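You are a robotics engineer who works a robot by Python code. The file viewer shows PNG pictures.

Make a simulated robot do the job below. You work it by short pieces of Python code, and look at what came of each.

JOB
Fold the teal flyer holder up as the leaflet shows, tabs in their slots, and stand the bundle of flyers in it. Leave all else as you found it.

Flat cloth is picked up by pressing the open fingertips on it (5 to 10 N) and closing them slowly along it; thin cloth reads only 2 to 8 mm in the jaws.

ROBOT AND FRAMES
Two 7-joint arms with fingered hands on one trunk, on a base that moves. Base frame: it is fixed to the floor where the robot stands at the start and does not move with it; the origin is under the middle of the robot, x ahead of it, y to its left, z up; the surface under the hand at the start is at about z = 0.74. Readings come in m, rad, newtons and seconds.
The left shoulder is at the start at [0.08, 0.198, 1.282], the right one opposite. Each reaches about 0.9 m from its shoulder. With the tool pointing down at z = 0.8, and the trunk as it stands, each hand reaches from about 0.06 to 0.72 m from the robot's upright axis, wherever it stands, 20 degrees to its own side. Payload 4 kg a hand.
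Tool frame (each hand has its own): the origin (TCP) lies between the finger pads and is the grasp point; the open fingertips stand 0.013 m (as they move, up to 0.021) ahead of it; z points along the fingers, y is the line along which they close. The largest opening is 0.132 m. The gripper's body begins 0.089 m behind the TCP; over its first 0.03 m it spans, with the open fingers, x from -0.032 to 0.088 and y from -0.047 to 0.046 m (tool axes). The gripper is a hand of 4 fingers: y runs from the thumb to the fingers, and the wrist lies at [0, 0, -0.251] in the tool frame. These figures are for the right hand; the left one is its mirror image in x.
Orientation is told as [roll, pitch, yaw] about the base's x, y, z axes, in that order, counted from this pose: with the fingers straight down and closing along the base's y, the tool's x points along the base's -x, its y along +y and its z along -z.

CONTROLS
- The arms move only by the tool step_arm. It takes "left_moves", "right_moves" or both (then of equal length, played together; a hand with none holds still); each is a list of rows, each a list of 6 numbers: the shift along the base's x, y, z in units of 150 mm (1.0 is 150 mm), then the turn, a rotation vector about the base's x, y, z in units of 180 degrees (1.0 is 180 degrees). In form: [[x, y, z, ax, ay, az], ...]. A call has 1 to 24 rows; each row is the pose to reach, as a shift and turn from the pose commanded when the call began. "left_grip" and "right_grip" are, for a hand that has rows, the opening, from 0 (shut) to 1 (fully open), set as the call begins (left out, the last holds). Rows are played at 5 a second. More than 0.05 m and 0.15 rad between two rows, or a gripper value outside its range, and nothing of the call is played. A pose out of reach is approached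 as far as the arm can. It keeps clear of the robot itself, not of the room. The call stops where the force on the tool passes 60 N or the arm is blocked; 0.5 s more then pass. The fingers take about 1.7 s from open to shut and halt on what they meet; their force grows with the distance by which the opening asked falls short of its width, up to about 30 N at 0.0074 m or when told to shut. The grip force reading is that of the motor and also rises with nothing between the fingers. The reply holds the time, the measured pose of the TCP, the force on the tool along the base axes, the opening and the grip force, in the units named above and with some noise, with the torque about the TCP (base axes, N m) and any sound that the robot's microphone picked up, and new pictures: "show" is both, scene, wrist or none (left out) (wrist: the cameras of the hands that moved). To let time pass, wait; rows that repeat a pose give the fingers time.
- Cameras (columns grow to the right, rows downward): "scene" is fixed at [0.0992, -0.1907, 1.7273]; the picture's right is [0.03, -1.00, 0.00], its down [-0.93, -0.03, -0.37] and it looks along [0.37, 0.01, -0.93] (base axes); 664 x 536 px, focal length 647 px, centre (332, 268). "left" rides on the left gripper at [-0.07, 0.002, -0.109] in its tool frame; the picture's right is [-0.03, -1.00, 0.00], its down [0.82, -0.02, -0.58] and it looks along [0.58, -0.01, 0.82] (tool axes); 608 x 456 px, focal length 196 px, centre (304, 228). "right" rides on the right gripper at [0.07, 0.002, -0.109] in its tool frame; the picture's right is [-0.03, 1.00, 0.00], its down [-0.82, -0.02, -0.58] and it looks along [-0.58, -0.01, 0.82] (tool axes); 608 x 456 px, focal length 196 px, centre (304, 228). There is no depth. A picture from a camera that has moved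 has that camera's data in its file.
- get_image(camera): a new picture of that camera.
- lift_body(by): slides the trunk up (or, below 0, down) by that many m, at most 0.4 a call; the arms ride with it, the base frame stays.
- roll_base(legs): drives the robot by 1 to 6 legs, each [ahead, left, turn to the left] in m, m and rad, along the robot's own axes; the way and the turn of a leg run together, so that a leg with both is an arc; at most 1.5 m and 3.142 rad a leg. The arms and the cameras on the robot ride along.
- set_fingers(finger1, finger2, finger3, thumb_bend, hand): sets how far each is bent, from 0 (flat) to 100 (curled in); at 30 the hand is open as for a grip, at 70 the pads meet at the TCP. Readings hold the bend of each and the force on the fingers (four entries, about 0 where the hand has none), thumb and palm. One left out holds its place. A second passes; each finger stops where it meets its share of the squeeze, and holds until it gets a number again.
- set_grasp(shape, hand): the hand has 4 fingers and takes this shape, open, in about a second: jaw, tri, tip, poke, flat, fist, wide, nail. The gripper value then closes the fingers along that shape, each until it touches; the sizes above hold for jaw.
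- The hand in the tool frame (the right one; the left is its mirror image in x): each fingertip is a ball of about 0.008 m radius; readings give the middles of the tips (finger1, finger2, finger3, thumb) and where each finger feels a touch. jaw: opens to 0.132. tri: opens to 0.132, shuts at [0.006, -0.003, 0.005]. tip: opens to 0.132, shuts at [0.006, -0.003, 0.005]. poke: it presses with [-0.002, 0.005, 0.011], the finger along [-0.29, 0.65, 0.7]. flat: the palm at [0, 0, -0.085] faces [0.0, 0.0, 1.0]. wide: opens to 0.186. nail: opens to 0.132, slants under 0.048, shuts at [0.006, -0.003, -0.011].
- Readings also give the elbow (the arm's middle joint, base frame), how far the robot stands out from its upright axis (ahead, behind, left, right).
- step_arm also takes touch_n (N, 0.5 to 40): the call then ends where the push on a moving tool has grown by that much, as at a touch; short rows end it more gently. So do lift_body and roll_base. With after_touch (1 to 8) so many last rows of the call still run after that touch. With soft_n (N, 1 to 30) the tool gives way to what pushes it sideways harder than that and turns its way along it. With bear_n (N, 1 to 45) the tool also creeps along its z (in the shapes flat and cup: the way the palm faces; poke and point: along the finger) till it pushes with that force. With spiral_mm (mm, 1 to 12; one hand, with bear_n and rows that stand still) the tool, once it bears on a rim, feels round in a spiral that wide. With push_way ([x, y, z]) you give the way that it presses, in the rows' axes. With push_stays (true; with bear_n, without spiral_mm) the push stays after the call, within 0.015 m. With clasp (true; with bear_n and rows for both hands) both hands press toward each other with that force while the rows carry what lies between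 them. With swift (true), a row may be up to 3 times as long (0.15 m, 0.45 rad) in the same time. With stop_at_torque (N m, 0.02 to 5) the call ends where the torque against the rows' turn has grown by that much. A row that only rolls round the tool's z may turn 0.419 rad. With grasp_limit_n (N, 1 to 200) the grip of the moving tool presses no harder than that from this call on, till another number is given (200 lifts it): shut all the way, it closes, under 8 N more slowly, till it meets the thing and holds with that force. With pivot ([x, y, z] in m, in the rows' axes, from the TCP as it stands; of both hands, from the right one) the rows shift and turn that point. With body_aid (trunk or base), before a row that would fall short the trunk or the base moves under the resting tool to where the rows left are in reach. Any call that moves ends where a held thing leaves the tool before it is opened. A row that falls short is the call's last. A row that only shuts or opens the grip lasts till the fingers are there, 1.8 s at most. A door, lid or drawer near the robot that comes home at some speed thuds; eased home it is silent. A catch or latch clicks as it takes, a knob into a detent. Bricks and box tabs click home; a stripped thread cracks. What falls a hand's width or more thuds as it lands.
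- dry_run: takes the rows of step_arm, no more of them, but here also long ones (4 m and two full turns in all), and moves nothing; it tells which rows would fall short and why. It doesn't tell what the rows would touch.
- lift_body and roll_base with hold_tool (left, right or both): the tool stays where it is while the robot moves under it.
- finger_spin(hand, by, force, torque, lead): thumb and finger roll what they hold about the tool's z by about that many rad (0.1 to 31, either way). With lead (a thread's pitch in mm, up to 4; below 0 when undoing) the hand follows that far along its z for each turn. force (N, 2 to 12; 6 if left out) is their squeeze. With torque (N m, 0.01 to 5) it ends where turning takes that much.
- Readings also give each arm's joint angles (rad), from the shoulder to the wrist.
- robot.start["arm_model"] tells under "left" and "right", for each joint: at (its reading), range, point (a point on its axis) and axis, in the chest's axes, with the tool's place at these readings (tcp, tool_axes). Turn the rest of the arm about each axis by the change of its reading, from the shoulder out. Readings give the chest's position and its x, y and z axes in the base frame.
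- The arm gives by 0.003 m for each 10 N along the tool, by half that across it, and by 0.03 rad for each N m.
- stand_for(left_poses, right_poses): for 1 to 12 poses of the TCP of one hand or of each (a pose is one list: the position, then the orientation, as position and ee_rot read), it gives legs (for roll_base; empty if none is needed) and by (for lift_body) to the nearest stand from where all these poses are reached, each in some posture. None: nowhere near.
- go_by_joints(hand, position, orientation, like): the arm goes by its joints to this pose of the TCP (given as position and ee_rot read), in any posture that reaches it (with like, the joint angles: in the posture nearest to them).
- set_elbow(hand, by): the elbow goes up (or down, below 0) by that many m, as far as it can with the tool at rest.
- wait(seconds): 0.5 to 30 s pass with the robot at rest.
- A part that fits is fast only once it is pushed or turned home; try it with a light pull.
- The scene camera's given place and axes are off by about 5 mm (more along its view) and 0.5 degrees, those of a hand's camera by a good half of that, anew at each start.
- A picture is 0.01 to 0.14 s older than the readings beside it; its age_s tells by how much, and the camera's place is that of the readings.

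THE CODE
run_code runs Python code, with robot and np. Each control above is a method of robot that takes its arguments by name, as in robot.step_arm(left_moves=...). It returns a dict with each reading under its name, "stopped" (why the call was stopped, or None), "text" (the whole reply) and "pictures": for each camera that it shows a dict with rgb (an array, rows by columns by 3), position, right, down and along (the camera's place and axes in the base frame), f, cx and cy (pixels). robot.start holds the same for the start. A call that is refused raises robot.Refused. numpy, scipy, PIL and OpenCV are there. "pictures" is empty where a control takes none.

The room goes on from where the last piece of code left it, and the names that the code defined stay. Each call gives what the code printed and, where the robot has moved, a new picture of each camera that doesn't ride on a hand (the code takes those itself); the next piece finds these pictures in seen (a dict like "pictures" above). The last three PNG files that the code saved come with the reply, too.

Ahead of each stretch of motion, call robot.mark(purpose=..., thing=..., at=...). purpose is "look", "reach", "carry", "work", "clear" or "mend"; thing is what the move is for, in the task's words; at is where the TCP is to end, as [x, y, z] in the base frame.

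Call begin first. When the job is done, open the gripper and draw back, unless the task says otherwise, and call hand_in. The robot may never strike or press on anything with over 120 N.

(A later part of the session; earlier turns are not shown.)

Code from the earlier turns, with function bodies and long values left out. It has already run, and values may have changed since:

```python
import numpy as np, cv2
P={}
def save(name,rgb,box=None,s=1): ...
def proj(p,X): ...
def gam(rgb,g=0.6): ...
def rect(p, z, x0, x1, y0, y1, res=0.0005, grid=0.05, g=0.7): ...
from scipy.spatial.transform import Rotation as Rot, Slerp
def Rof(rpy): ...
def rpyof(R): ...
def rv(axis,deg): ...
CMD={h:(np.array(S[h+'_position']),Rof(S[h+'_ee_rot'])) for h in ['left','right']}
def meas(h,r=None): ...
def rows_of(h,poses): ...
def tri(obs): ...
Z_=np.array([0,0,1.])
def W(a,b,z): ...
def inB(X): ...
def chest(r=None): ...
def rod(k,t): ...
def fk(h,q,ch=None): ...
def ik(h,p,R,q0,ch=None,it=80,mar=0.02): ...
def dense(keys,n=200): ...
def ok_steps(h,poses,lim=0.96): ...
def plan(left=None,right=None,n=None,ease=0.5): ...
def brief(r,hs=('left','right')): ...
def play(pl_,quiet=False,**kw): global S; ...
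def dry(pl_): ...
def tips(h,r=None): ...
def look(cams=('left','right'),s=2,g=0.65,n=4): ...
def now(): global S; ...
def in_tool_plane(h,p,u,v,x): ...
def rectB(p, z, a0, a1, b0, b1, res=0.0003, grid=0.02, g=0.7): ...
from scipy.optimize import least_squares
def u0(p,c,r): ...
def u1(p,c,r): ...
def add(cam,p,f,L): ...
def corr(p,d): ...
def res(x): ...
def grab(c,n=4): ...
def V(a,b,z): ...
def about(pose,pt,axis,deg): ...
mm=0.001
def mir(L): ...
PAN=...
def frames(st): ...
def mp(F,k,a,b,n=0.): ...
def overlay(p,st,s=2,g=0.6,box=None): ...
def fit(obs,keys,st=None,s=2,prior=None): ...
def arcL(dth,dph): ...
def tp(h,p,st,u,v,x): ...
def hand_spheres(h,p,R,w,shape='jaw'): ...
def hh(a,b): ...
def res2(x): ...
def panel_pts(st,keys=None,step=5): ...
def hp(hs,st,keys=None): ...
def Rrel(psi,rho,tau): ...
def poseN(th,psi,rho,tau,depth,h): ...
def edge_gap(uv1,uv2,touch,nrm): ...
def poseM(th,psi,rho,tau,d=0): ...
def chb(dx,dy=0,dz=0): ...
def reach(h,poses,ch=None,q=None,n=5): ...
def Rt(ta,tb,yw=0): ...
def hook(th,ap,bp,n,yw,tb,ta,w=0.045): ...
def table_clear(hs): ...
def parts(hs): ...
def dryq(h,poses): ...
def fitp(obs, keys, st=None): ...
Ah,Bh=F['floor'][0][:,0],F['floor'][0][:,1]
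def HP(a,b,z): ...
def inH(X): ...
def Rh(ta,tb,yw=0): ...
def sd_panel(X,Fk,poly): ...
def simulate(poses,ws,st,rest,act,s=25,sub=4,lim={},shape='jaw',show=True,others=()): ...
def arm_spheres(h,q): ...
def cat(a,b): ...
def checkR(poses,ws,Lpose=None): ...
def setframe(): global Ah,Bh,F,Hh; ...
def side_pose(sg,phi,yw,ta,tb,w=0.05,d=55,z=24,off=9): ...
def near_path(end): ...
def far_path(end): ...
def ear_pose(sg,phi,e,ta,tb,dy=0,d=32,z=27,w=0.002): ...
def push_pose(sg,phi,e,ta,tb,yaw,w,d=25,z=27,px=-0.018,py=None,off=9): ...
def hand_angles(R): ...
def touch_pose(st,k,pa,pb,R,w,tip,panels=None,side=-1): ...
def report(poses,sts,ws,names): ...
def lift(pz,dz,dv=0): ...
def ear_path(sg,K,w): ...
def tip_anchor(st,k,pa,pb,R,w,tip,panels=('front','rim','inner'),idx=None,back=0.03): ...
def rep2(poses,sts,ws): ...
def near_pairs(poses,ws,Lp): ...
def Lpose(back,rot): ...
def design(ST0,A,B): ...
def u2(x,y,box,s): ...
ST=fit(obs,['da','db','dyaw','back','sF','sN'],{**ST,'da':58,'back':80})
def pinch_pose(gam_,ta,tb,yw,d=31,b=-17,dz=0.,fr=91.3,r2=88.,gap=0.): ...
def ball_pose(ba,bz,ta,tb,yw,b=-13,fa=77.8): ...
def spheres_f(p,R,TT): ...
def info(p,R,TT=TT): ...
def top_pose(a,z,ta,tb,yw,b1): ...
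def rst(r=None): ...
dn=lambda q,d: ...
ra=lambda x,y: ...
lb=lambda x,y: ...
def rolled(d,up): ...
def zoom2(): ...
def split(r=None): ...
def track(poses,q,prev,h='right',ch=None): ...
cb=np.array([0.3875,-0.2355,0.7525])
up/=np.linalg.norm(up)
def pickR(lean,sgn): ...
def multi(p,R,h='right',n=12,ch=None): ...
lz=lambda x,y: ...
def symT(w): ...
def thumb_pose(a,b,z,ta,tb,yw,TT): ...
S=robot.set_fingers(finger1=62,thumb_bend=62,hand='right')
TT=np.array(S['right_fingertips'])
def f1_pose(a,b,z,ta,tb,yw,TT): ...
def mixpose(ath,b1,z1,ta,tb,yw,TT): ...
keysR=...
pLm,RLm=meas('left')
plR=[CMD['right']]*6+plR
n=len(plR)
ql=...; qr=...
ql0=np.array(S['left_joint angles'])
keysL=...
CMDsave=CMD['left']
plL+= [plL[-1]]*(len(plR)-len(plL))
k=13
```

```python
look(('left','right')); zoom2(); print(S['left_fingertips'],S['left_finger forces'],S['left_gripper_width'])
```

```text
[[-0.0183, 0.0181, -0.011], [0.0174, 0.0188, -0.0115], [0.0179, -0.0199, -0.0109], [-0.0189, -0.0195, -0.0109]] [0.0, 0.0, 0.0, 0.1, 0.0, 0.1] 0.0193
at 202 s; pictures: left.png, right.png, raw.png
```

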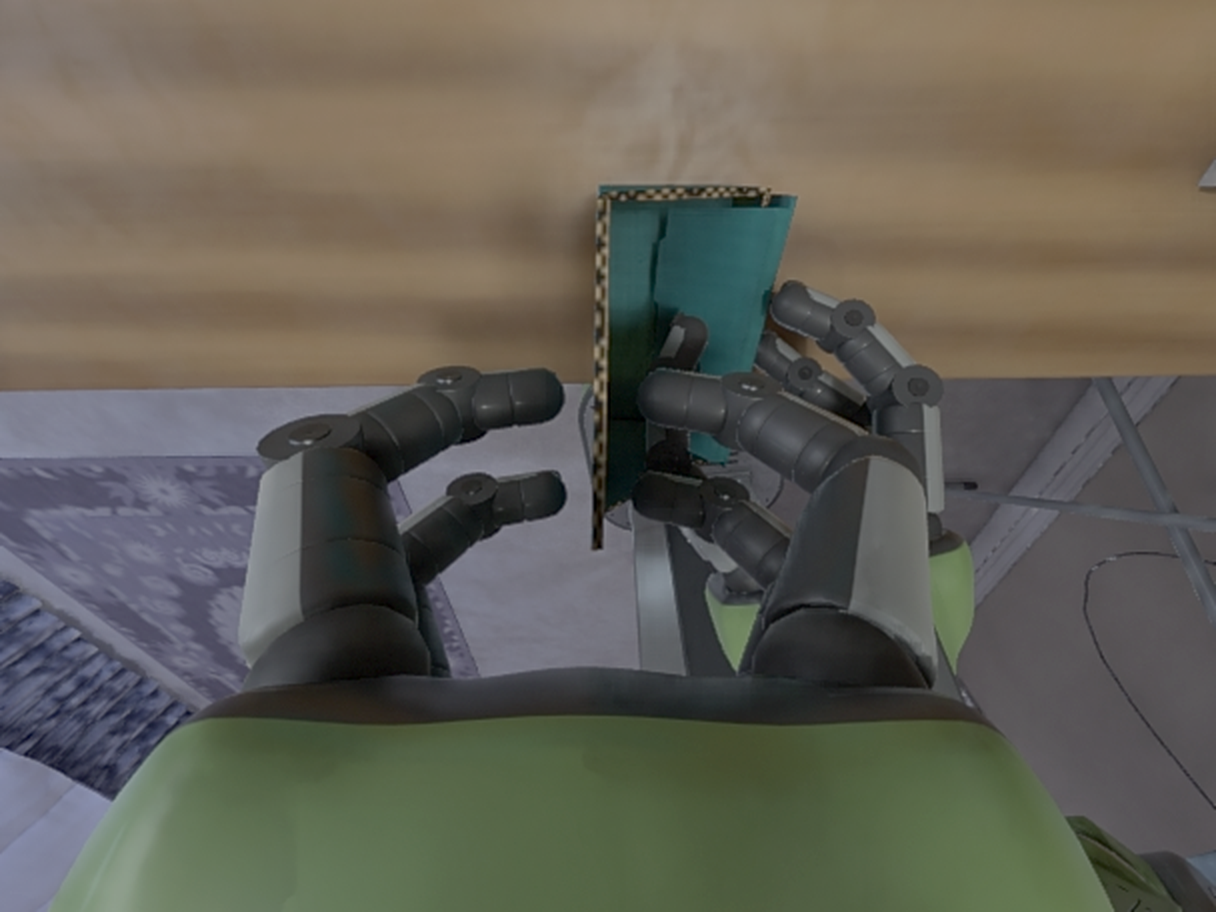

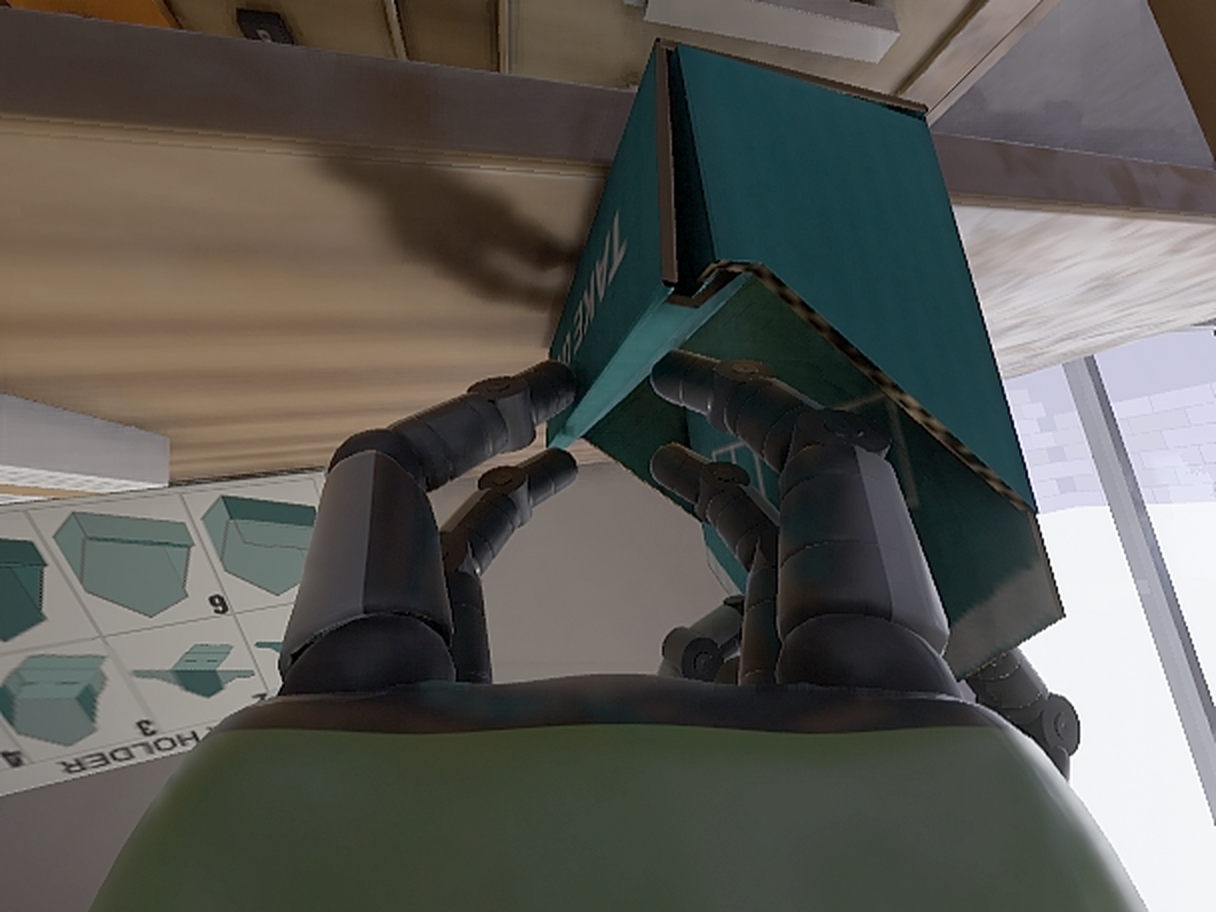

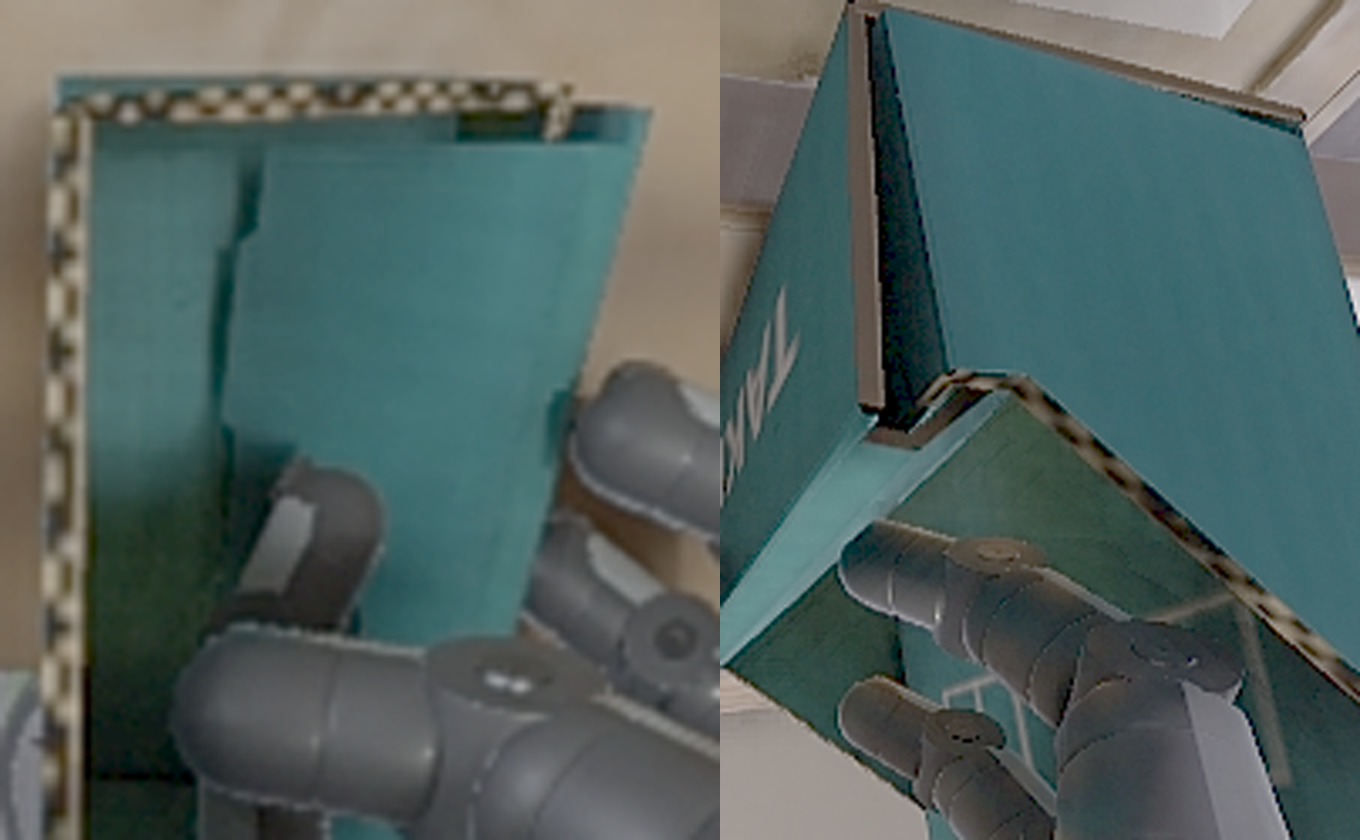

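```python
TT=np.array(S['right_fingertips'])
keysR=[mixpose(82,-10,42,22,34,14,TT),mixpose(80,-10.5,37,16,20,5,TT),mixpose(78.5,-11,28,9,7,1,TT),mixpose(77.5,-12,14.5,5,0,0,TT)]
pLm,RLm=meas('left')
keysL=[(pLm+(Z_*30+Bh*4)*mm,RLm),(pLm+(Z_*60+Bh*8-Ah*12)*mm,RLm),(np.array([0.32,0.25,0.955]),rv([0,1,0],-12)@rv(Z_,18)@RLm)]
plL=plan(left=keysL,n=10,ease=0.6)['left']
plR=[CMD['right']]*4+plan(right=keysR,n=12,ease=0.5)['right']
plL+= [plL[-1]]*(len(plR)-len(plL))
Ls=cat(hand_spheres('left',*plL[-1],0.02,'nail'))
for g in plR[3::2]+[plR[-1]]:
    T,c1,c2,c3=info(*g,TT); print(T.tolist(),round(c2*1e3),round(c3*1e3))
print(robot.dry_run(left_moves=rows_of('left',plL),right_moves=rows_of('right',plR))['text'][:300])
play({'left':plL,'right':plR},quiet=True); rst(); print(S['right_fingertips']); look(('right',))
```

```text
Traceback (most recent call last):
  File "code163", line 9, in <module>
    Ls=cat(hand_spheres('left',*plL[-1],0.02,'nail'))
TypeError: cat() missing 1 required positional argument: 'b'
at 202 s; pictures: none, as the robot has not moved
```

```python
Ls=hand_spheres('left',*plL[-1],0.02,'nail')
for g in plR[3::2]+[plR[-1]]:
    T,c1,c2,c3=info(*g,TT); print(T.tolist(),round(c2*1e3),round(c3*1e3))
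t=robot.dry_run(left_moves=rows_of('left',plL),right_moves=rows_of('right',plR))['text']; print(t[:300])
if 'every row' in t:
    play({'left':plL,'right':plR},quiet=True); rst(); print(S['right_fingertips']); look(('right',))
```

```text
[[47.0, -9.7, 43.6], [40.8, 15.6, 69.6], [82.1, 27.6, 64.4], [83.5, 0.9, 41.6]] 10 20
[[46.0, -10.0, 42.8], [41.7, 17.8, 66.6], [83.2, 27.5, 59.0], [82.8, -1.1, 38.7]] 13 21
[[44.8, -10.2, 41.0], [42.3, 20.9, 60.7], [84.1, 27.4, 51.1], [81.8, -3.8, 35.1]] 19 22
[[43.0, -10.5, 37.8], [41.3, 23.6, 51.8], [83.4, 27.0, 42.1], [80.4, -6.4, 31.8]] 25 19
[[41.6, -10.7, 33.0], [39.8, 25.2, 41.0], [82.5, 26.4, 33.6], [79.3, -8.1, 28.7]] 31 14
[[40.3, -11.2, 25.6], [38.5, 25.5, 28.3], [81.6, 25.5, 23.7], [78.3, -9.4, 23.4]] 37 10
[[39.5, -12.0, 14.5], [37.7, 24.8, 13.8], [81.0, 24.4, 11.4], [77.5, -10.4, 14.2]] 41 7
[[39.5, -12.0, 14.5], [37.7, 24.8, 13.8], [81.0, 24.4, 11.4], [77.5, -10.4, 14.2]] 41 7
every row is in reach
left fingertips at the last pose, as now bent (base frame): [[0.333, 0.27, 0.969], [0.297, 0.266, 0.962], [0.303, 0.228, 0.962], [0.339, 0.234, 0.97]]
right fingertips at the last pose, as now bent (base frame): [[0.3, 0.082, 0.754], [0.336, 0.077, 0.753], [0.328, 0.034, 0.751]
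R tips [[39.0, -10.7, 36.3], [38.9, 23.3, 46.2], [81.3, 25.2, 37.6], [76.4, -9.2, 30.6]] bend [61.0, 61.0, 62.0, 62.0] ff [2.2, 0.0, 0.0, 0.1, 2.6]
  touch [[42.4, -11.7, 31.6], None, None, [69.5, -8.3, 31.8]]
  F(a,b,z) [0.4 0.5 1.3] ang [14.1 16.1  3.7]
L pinch [-130.9  -24.5  225.8] F [-0.3 -0.5 -0.6] tq [0.02, -0.05, 0.02] None stop stopped in row 13 (right hand): the held thing left the tool; the commanded pose is now the measured one
[[0.0176, 0.0216, 0.0057], [-0.0178, 0.0219, 0.0059], [-0.0174, -0.0214, 0.0045], [0.0176, -0.0161, 0.0026]]
at 205 s; pictures: scene, right.png
```

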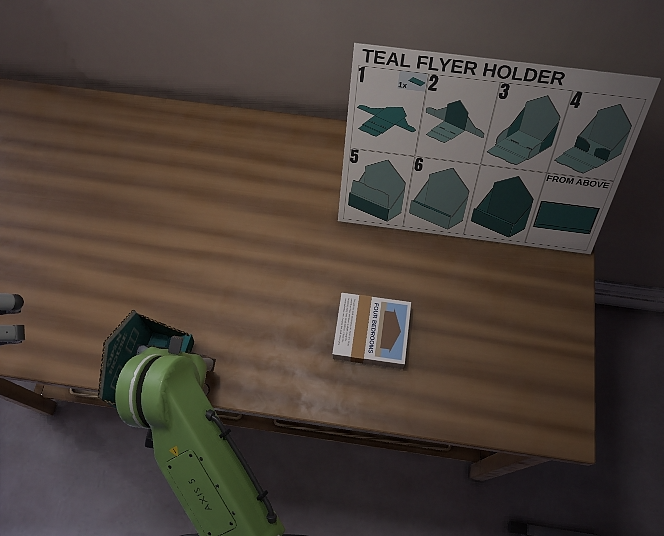

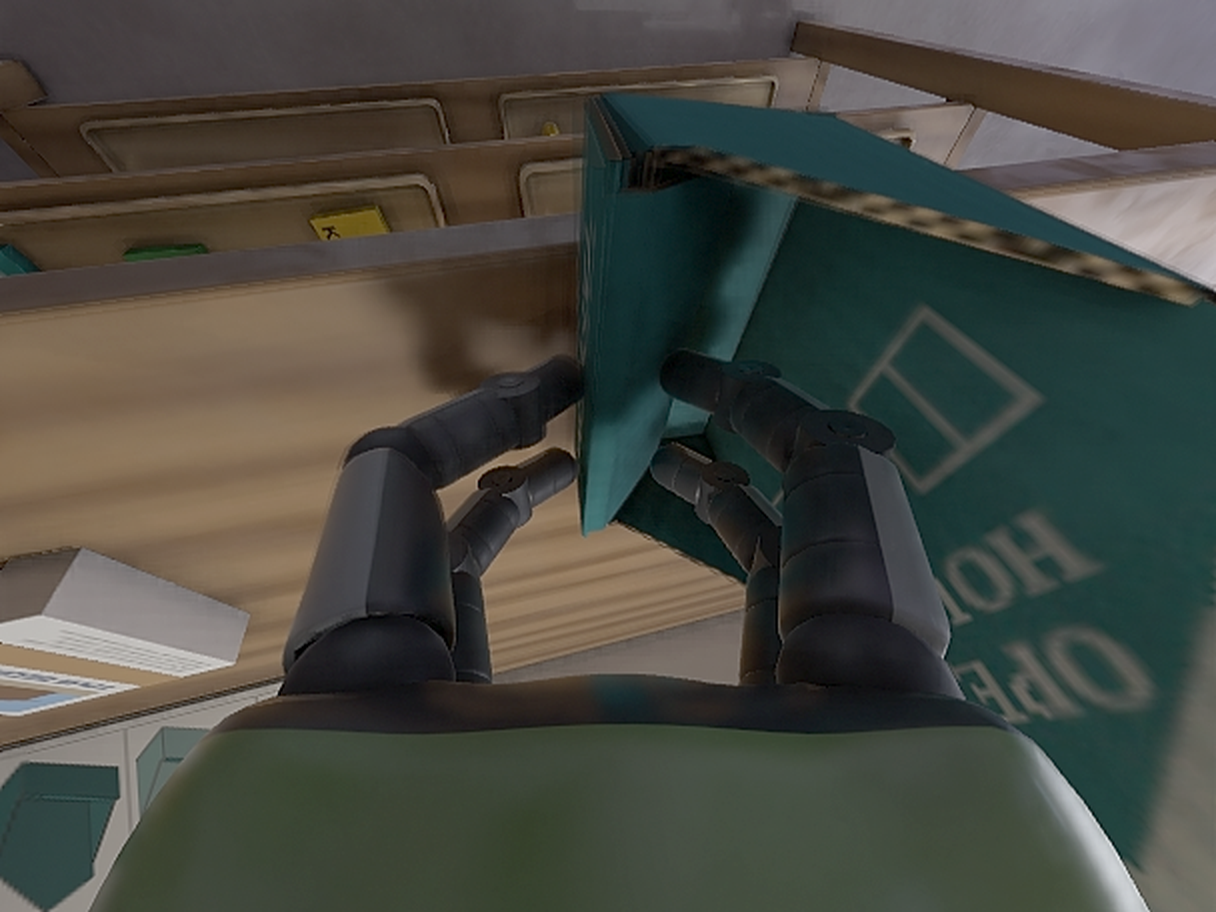

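```python
TT=np.array(S['right_fingertips'])
keysR=[mixpose(76.3,-11,28,9.5,7,1,TT),mixpose(76,-12,15,6,0,0,TT)]
print(info(*keysR[-1],TT))
play(plan(right=keysR,n=6,ease=0.5),quiet=True); rst(); print(S['right_fingertips']); look(('right',))
```

```text
(array([[ 38.2, -12. ,  15. ],
       [ 37.9,  23.4,  14.8],
       [ 81.1,  23. ,  11.7],
       [ 76. , -12. ,  14.1]]), np.float64(0.09103790610903391), np.float64(0.03941648984195372), np.float64(0.007913869510702616))
R tips [[38.4, -11.7, 13.6], [37.4, 25.4, 13.0], [81.7, 25.1, 9.0], [74.2, -10.5, 14.9]] bend [61.0, 60.0, 62.0, 63.0] ff [3.1, 0.9, 0.0, 0.1, 4.0]
  touch [[43.2, -12.0, 11.7], [42.4, 25.6, 9.2], None, [68.6, -9.1, 15.7]]
  F(a,b,z) [-0.1 -0.4  0.1] ang [ 6.1  0.4 -0.1]
L pinch [-132.1  -24.2  224.9] F [-0.5 -0.1 -0.3] tq [-0.02, 0.01, -0.01] None stop None
[[0.0188, 0.0227, 0.0061], [-0.0183, 0.0237, 0.0071], [-0.0181, -0.0208, 0.0064], [0.0175, -0.0128, 0.001]]
at 208 s; pictures: scene, right.png
```

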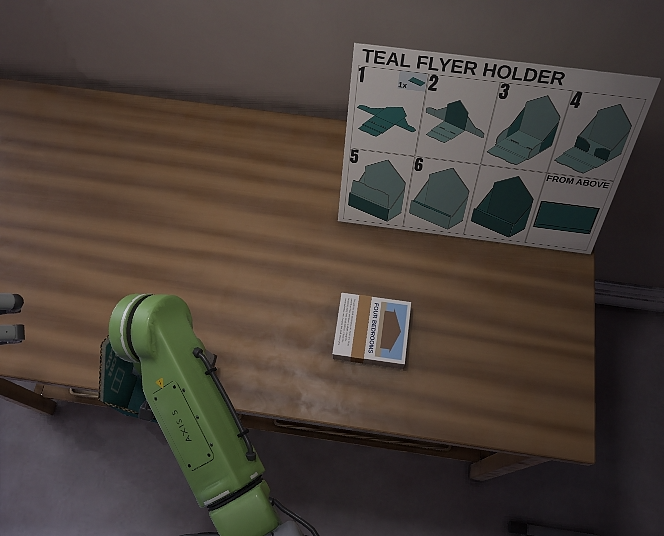

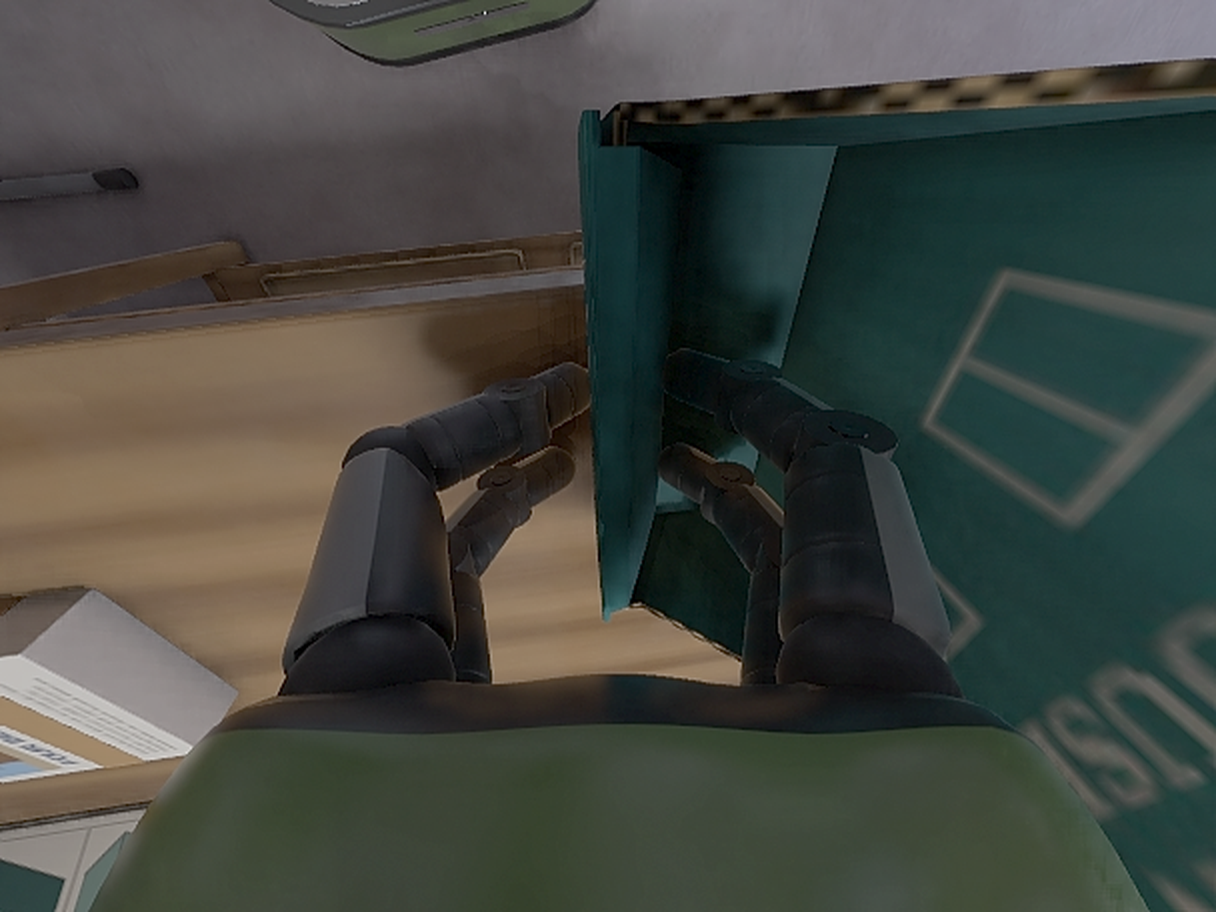

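```python
pc,Rc=CMD['right']
g=(pc+(Z_*0.8+Ah*1.0)*mm,Rc)
robot.mark(purpose='work',thing='tabs of the flyer holder',at=list(map(float,g[0])))
play({'right':[g]*7},quiet=True,right_grip=0); rst(); print(S['right_fingertips'],S['right_gripper_width'],S['right_finger_force']); look(('right',))
print([l for l in S['text'].splitlines() if not l.startswith(('left_','right_'))])
```

```text
R tips [[53.7, -12.1, 18.2], [53.0, 24.3, 18.9], [72.0, 24.1, 14.6], [71.2, -11.5, 15.7]] bend [71.0, 71.0, 71.0, 66.0] ff [20.2, 25.1, 22.8, 0.0, 20.3]
  touch [[58.5, -12.1, 18.0], [57.9, 24.8, 17.2], [66.7, 23.7, 15.3], [67.2, -11.5, 15.6]]
  F(a,b,z) [ 0.1  0.  -0.2] ang [ 6.   0.5 -0.1]
L pinch [-132.2  -24.1  225. ] F [ 0.3 -0.2  0. ] tq [0.01, 0.03, -0.02] None stop None
[[0.0183, 0.009, 0.0007], [-0.0181, 0.0098, 0.0004], [-0.0179, -0.0096, 0.0027], [0.0177, -0.0087, 0.0014]] 0.0189 30.2
['time: 209.9', "right joints allow a turn about the tool's z of: [1.396, -4.712]", 'trunk travel left (down, up): [-0.689, 0.151]', 'robot x, y, heading: [-0.1488, 0.0034, 0.0]', 'stands out: [0.536, 0.275, 0.323, 0.29]', 'chest position: [-0.1466, 0.0006, 1.2809]', 'chest axes: [[1.0, 0.0013, -0.0018], [-0.0013, 1.0, -0.0007], [0.0018, 0.0007, 1.0]]']
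at 210 s; pictures: scene, right.png
```

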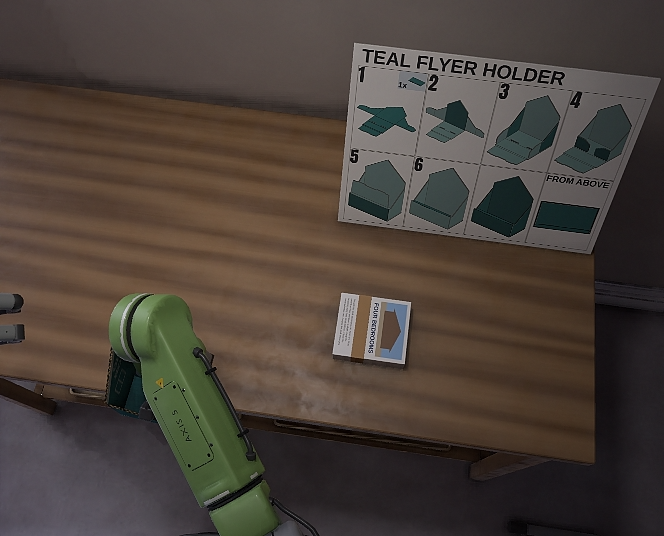

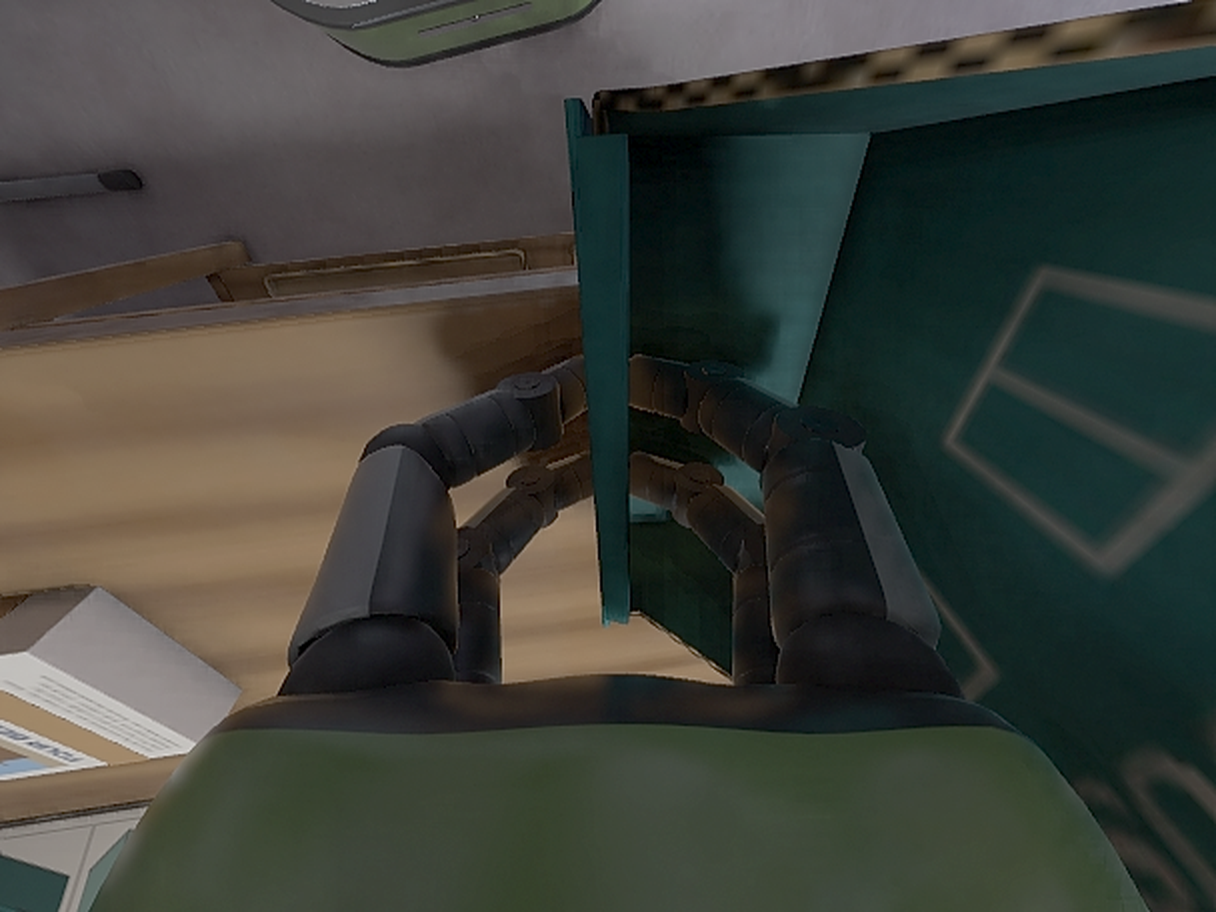

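```python
look(('left','right','scene'),n=8)
save('a.png',np.hstack([cv2.resize(gam(P['right']['rgb'],0.4)[35:95,270:330],(720,720),interpolation=cv2.INTER_CUBIC),cv2.resize(gam(P['right']['rgb'],0.4)[270:330,280:340],(720,720),interpolation=cv2.INTER_CUBIC)]))
save('b.png',cv2.resize(gam(P['scene']['rgb'],0.5)[300:440,80:220],(980,980),interpolation=cv2.INTER_CUBIC))
save('c.png',cv2.resize(gam(P['left']['rgb'],0.6),None,fx=2,fy=2,interpolation=cv2.INTER_CUBIC))
```

```text
at 210 s; pictures: a.png, b.png, c.png
```

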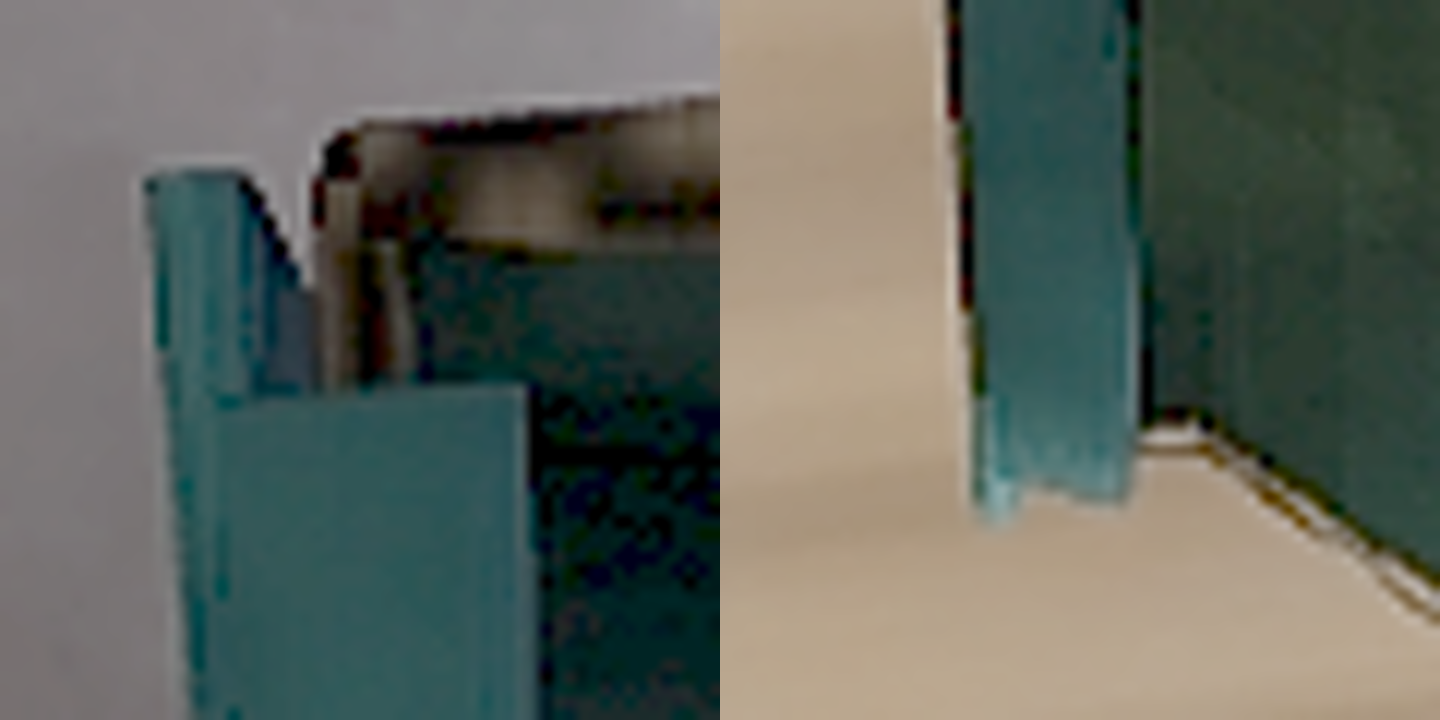

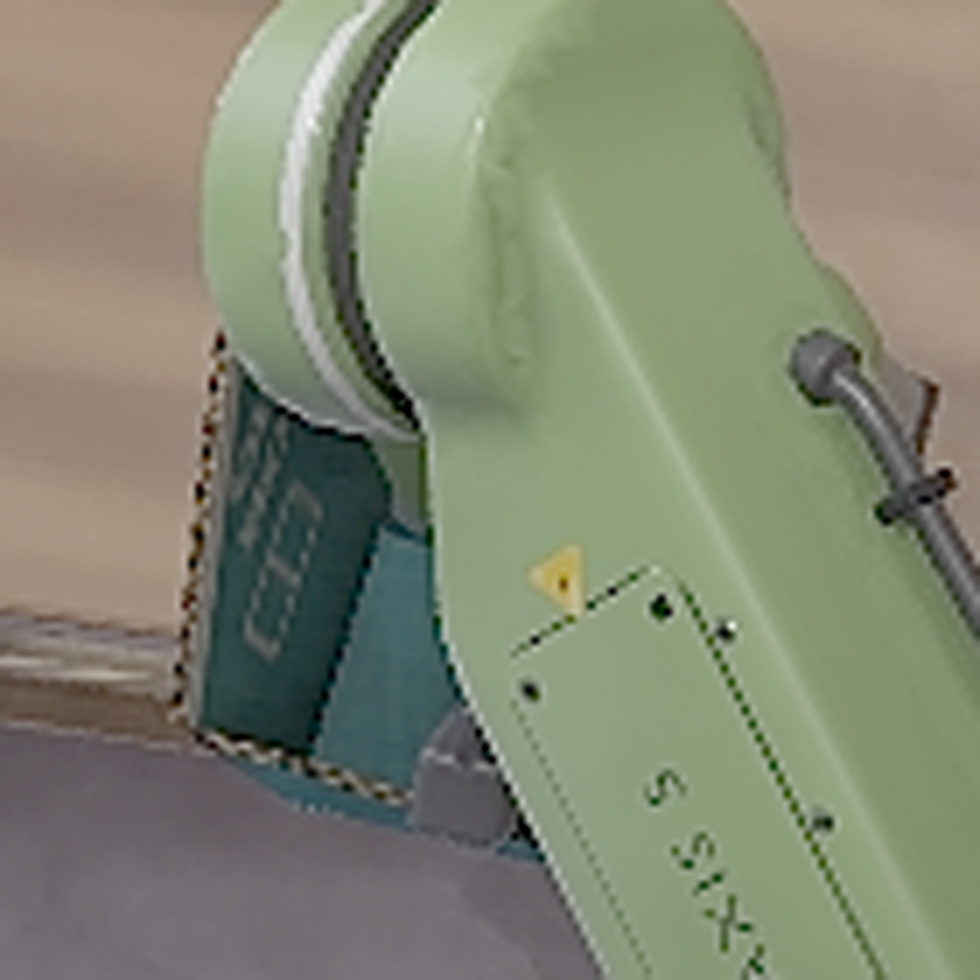

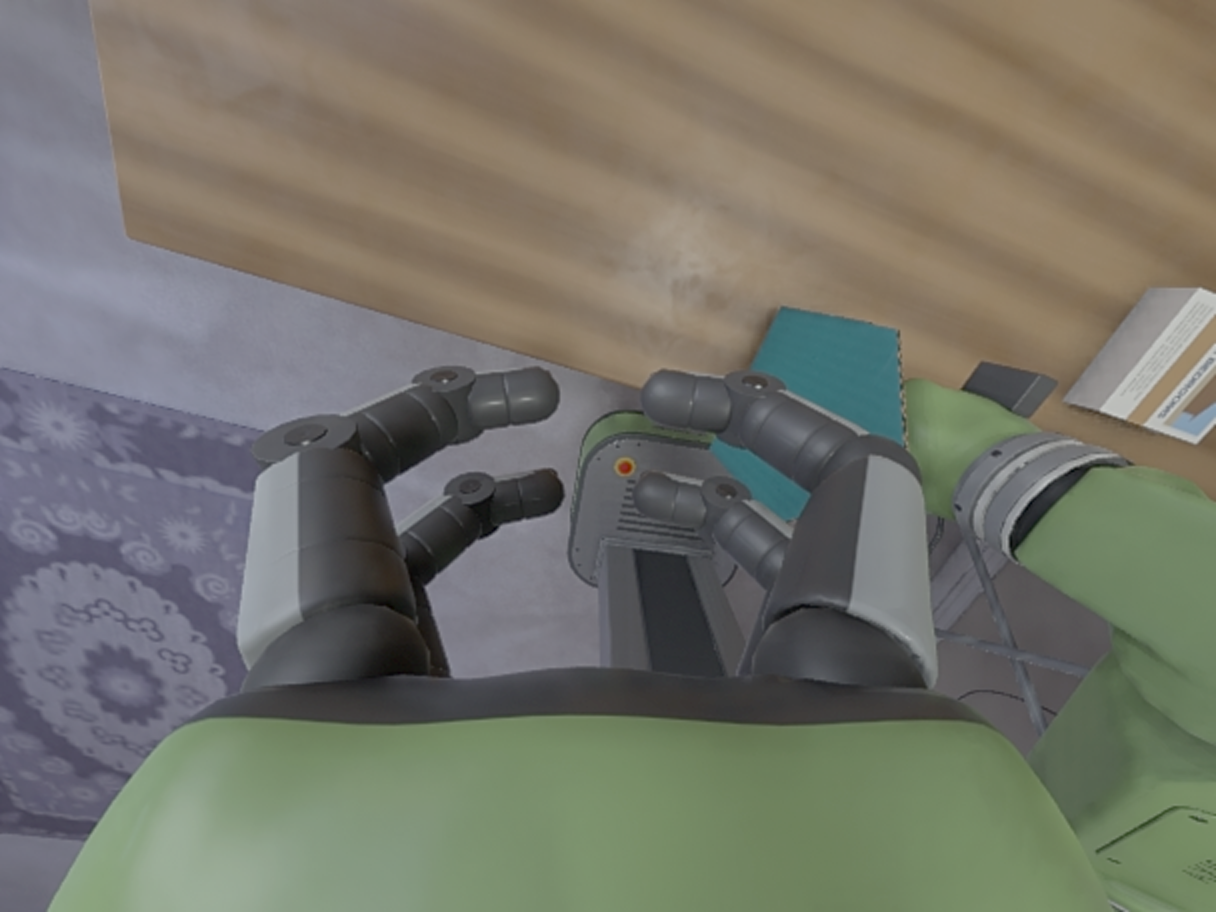

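```python
def fit2(obs,keys,st,pw=0.01):
    st=dict(st)
    def f(x):
        d=dict(st);d.update(zip(keys,x));F=frames(d)
        out=[proj(P[c],mp(F,k,a,b,h))-np.array([u,v]) for c,k,a,b,h,u,v in obs]
        return np.r_[np.ravel(out),pw*(x-np.array([st[k] for k in keys]))]
    so=least_squares(f,[st[k] for k in keys],loss='soft_l1'); st.update(zip(keys,map(float,so.x)))
    print({k:round(st[k],1) for k in keys},'res',np.round(so.fun[:2*len(obs)],1)); return st
print(PAN['back'])
```

```text
[[(0, -64.2), (-114.4, -64.2), (-170.3, 0), (-114.4, 64.2), (0, 64.2)], [(-92, 13), (-62, 13), (-62, 43), (-92, 43)], [(-92, -13), (-62, -13), (-62, -43), (-92, -43)]]
at 210 s; pictures: none, as the robot has not moved
```

```python
obs=[('right','front',117.3,-65.7,0,286.25,49.6),('right','front',117.3,65.7,0,302.9,313.3),
('right','rim',117.3,-61.5,-0.9,287.9,68.9),('right','rim',123.8,-61.5,-0.9,313.0,67.1),('right','rim',117.3,61.5,-0.9,305.0,310.4),('right','rim',123.8,61.5,-0.9,313.4,311.9),
('right','floor',0.9,-63.3,0.9,435,66.5),('right','sF',-46.5,122,0,320,305.8),('right','sN',-46,-129.8,0,300.5,50),
('right','back',-62,-43,0.9,521,134),('right','back',-62,-13,0.9,472.5,222),('right','back',-92,-13,0.9,551,287),
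('scene','back',-114.4,-64.2,0,80+178/7,300+722/7),('scene','back',-170.3,0,0,80+220/7,300+335/7)]
st=dict(ST); st.update(pitch=4,dz=4,back=90,front=90,rim=75,inner=107)
st=fit2(obs,['da','db','dz','dyaw','pitch','roll','back','front','rim','sN','sF'],st)
Fq=frames(st)
for k,a,b in [('front',117.3,0),('inner',123.8,0),('front',69.2,-65),('front',69.2,65),('floor',0,-65),('floor',0,65)]: print(k,a,b,inH(mp(Fq,k,a,b,0.)))
save('a.png',overlay(P['right'],st,3,0.45,(240,20,608,340)))
```

```text
{'da': 38.7, 'db': -189.5, 'dz': 11.1, 'dyaw': -3.9, 'pitch': 3.7, 'roll': 0.2, 'back': 93.6, 'front': 86.9, 'rim': 86.8, 'sN': 88.2, 'sF': 88.0} res [ 1.2 -0.   0.7  0.1  0.3 -0.3 -2.3  0.4 -1.7  0.6 -0.1 -0.4  1.  -0.2 -0.3  0.  -1.   0.  -0.6  2.7  0.4 -0.4  0.7 -1.1 -0.3 -0.1  0.7 -0.8]
front 117.3 0 [69.7 -9.4 55.3]
inner 123.8 0 [63.3 -9.5 56.4]
front 69.2 -65 [ 64.4 -74.3   7.3]
front 69.2 65 [63.5 55.7  7.7]
floor 0 -65 [ -4.6 -74.8  11.8]
floor 0 65 [-5.6 55.1 12.1]
at 210 s; pictures: a.png
```

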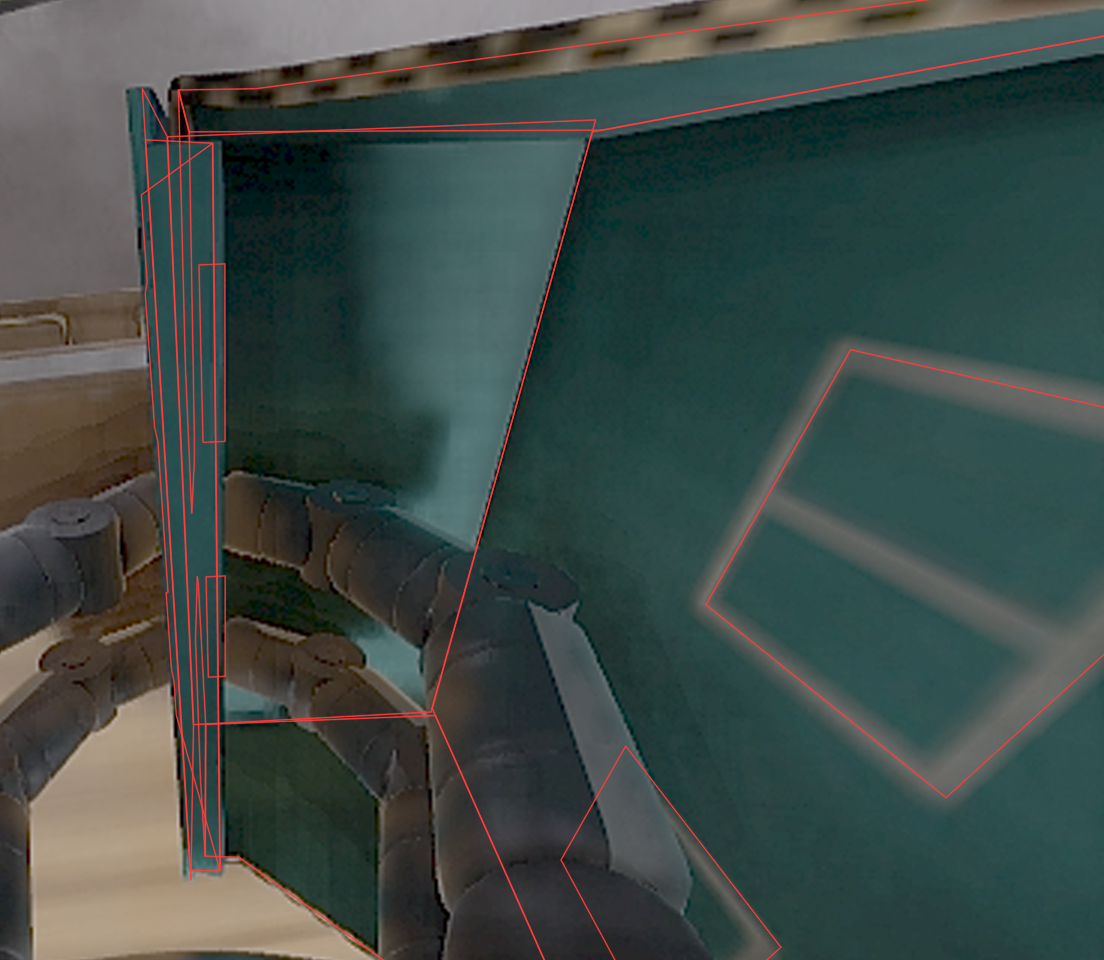

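```python
stH=dict(st); FH=frames(stH); pG,RG=meas('right'); q0=np.array(S['right_joint angles'])
Rf,tf=FH['floor']; cen=tf+Rf@np.array([0.035,0,0])
def holder_to(c,psi):
    # tool pose that puts the floor level with its middle at c and the front turned psi from -y
    a=rv(Z_,psi)@np.array([0,-1.,0]); Rn=np.array([a,np.cross(Z_,a),Z_]).T; Q=Rn@Rf.T
    return (np.array([c[0],c[1],0.7405])+Q@(pG-cen),Q@RG),Rn
print('front now',np.degrees(np.arctan2(Rf[0,0],-Rf[1,0])),cen)
LEAN=19
def place_pose(c,psi,back=0,a=45,gz=84,lean=LEAN,sgn=-1):
    af=rv(Z_,psi)@np.array([0,-1.,0]); Rb0=np.array([up,Z_,np.cross(up,Z_)]).T
    u2=rv(np.cross(Z_,af),-back)@Z_; f2=rv(np.cross(Z_,af),-back)@af; Q=np.array([u2,f2,np.cross(u2,f2)]).T@Rb0.T
    return (np.array([c[0],c[1],0.74])+af*(a-35)*mm+Z_*gz*mm,Q@pickR(lean,sgn))
for c in ([0.41,0.0],[0.44,0.0],[0.44,-0.04],[0.42,0.05]):
  for psi in (-65,-75,-85):
    g,Rn=holder_to(c,psi); q,e,w=track([g],q0,(pG,RG))
    pk=(cb+up*0.027,pickR(LEAN,-1)); q2,e2,w2=track([(g[0]+Z_*0.1,g[1]),(pk[0]+Z_*0.06,pk[1]),pk],q,g)
    pp=place_pose(c,psi); q3,e3,w3=track([(pk[0]+Z_*0.08,pk[1]),(pp[0]+Z_*0.075,pp[1]),pp],q2,pk)
    print(c,psi,'set',round(q[6],2),round(w*1e3),'| pick',round(w2*1e3),'| place',np.round(q3,2),round(e3*1e3),round(w3*1e3))
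```

```text
front now -9.555950849743406 [0.3037 0.0899 0.7497]
[0.41, 0.0] -65 set 2.38 0 | pick 0 | place [-0.44  0.01 -0.43  1.98  2.84  0.36  1.68] 21 22
[0.41, 0.0] -75 set 2.57 0 | pick 0 | place [-0.5  -0.25  0.1   1.7   2.39  0.46  2.13] 0 0
[0.41, 0.0] -85 set 2.75 0 | pick 0 | place [-0.65 -0.21  0.13  1.64  1.94  0.74  2.5 ] 0 0
[0.44, 0.0] -65 set 2.41 0 | pick 0 | place [-0.42  0.09 -0.43  1.9   2.84  0.36  1.67] 27 28
[0.44, 0.0] -75 set 2.59 0 | pick 0 | place [-0.46 -0.18  0.11  1.62  2.5   0.43  2.03] 0 0
[0.44, 0.0] -85 set 2.77 0 | pick 0 | place [-0.59 -0.14  0.13  1.57  2.    0.68  2.45] 0 0
[0.44, -0.04] -65 set 2.31 0 | pick 0 | place [-0.37  0.05 -0.43  1.93  2.84  0.34  1.67] 44 45
[0.44, -0.04] -75 set 2.49 0 | pick 0 | place [-0.33 -0.12 -0.09  1.78  2.84  0.39  1.69] 0 1
[0.44, -0.04] -85 set 2.68 0 | pick 0 | place [-0.48 -0.19  0.11  1.64  2.14  0.58  2.35] 0 0
[0.42, 0.05] -65 set 2.51 0 | pick 0 | place [-0.5   0.1  -0.43  1.9   2.84  0.38  1.69] 2 3
[0.42, 0.05] -75 set 2.7 0 | pick 0 | place [-0.63 -0.15  0.11  1.6   2.17  0.56  2.32] 0 0
[0.42, 0.05] -85 set 2.88 0 | pick 0 | place [-0.75 -0.1   0.15  1.51  1.84  0.84  2.55] 0 0
at 210 s; pictures: none, as the robot has not moved
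```

```python
CH=[0.42,0.0]; PSI=-87
gS,RnS=holder_to(CH,PSI)
CMD['right']=meas('right')
k1=(pG+(gS[0]-pG)*np.array([0.15,0.1,0])+Z_*0.004,Slerp([0,1],Rot.from_matrix([RG,gS[1]]))(0.1).as_matrix())
k2=(gS[0]+(pG-gS[0])*np.array([0.15,0.15,0])+Z_*0.011,Slerp([0,1],Rot.from_matrix([RG,gS[1]]))(0.88).as_matrix())
pl=plan(right=[k1,k2,(gS[0]+Z_*0.004,gS[1])],ease=0.6); print(len(pl['right']),dryq('right',pl['right']))
robot.mark(purpose='carry',thing='flyer holder',at=list(map(float,gS[0])))
play(pl,quiet=True); print(S['stopped'],S['right_finger forces'],S['right_contact_force'])
if not S['stopped']:
    play({'right':[(gS[0]+Z_*d*mm,gS[1]) for d in (2,0,-1.5,-3,-4)]},quiet=True,touch_n=3)
    print(S['stopped'],S['right_finger forces'],S['right_contact_force'],meas('right')[0]-gS[0])
print([l for l in S['text'].splitlines() if not l.startswith(('left_','right_'))])
look(('right',))
```

```text
13 every row is in reach
None [19.6, 25.3, 22.3, 0.1, 19.9, 0.1] [-0.2, -0.1, 0.2]
stopped in row 4 (right hand): the force on the tool changed by as much as was asked; the commanded pose now lies on the row's line, as far along as the tool got [19.7, 25.0, 22.2, 0.0, 20.2, 0.1] [0.3, -0.2, 0.8] [ 0.0001 -0.0002  0.0018]
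['time: 214.3', "right joints allow a turn about the tool's z of: [0.175, -5.934]", 'trunk travel left (down, up): [-0.689, 0.151]', 'robot x, y, heading: [-0.1488, 0.0034, 0.0]', 'stands out: [0.593, 0.275, 0.323, 0.285]', 'chest position: [-0.1461, 0.0007, 1.278]', 'chest axes: [[1.0, 0.0013, -0.0023], [-0.0013, 1.0, -0.0006], [0.0023, 0.0006, 1.0]]', "stopped in row 4 (right hand): the force on the tool changed by as much as was asked; the commanded pose now lies on the row's line, as far along as the tool got"]
at 214 s; pictures: scene, right.png
```

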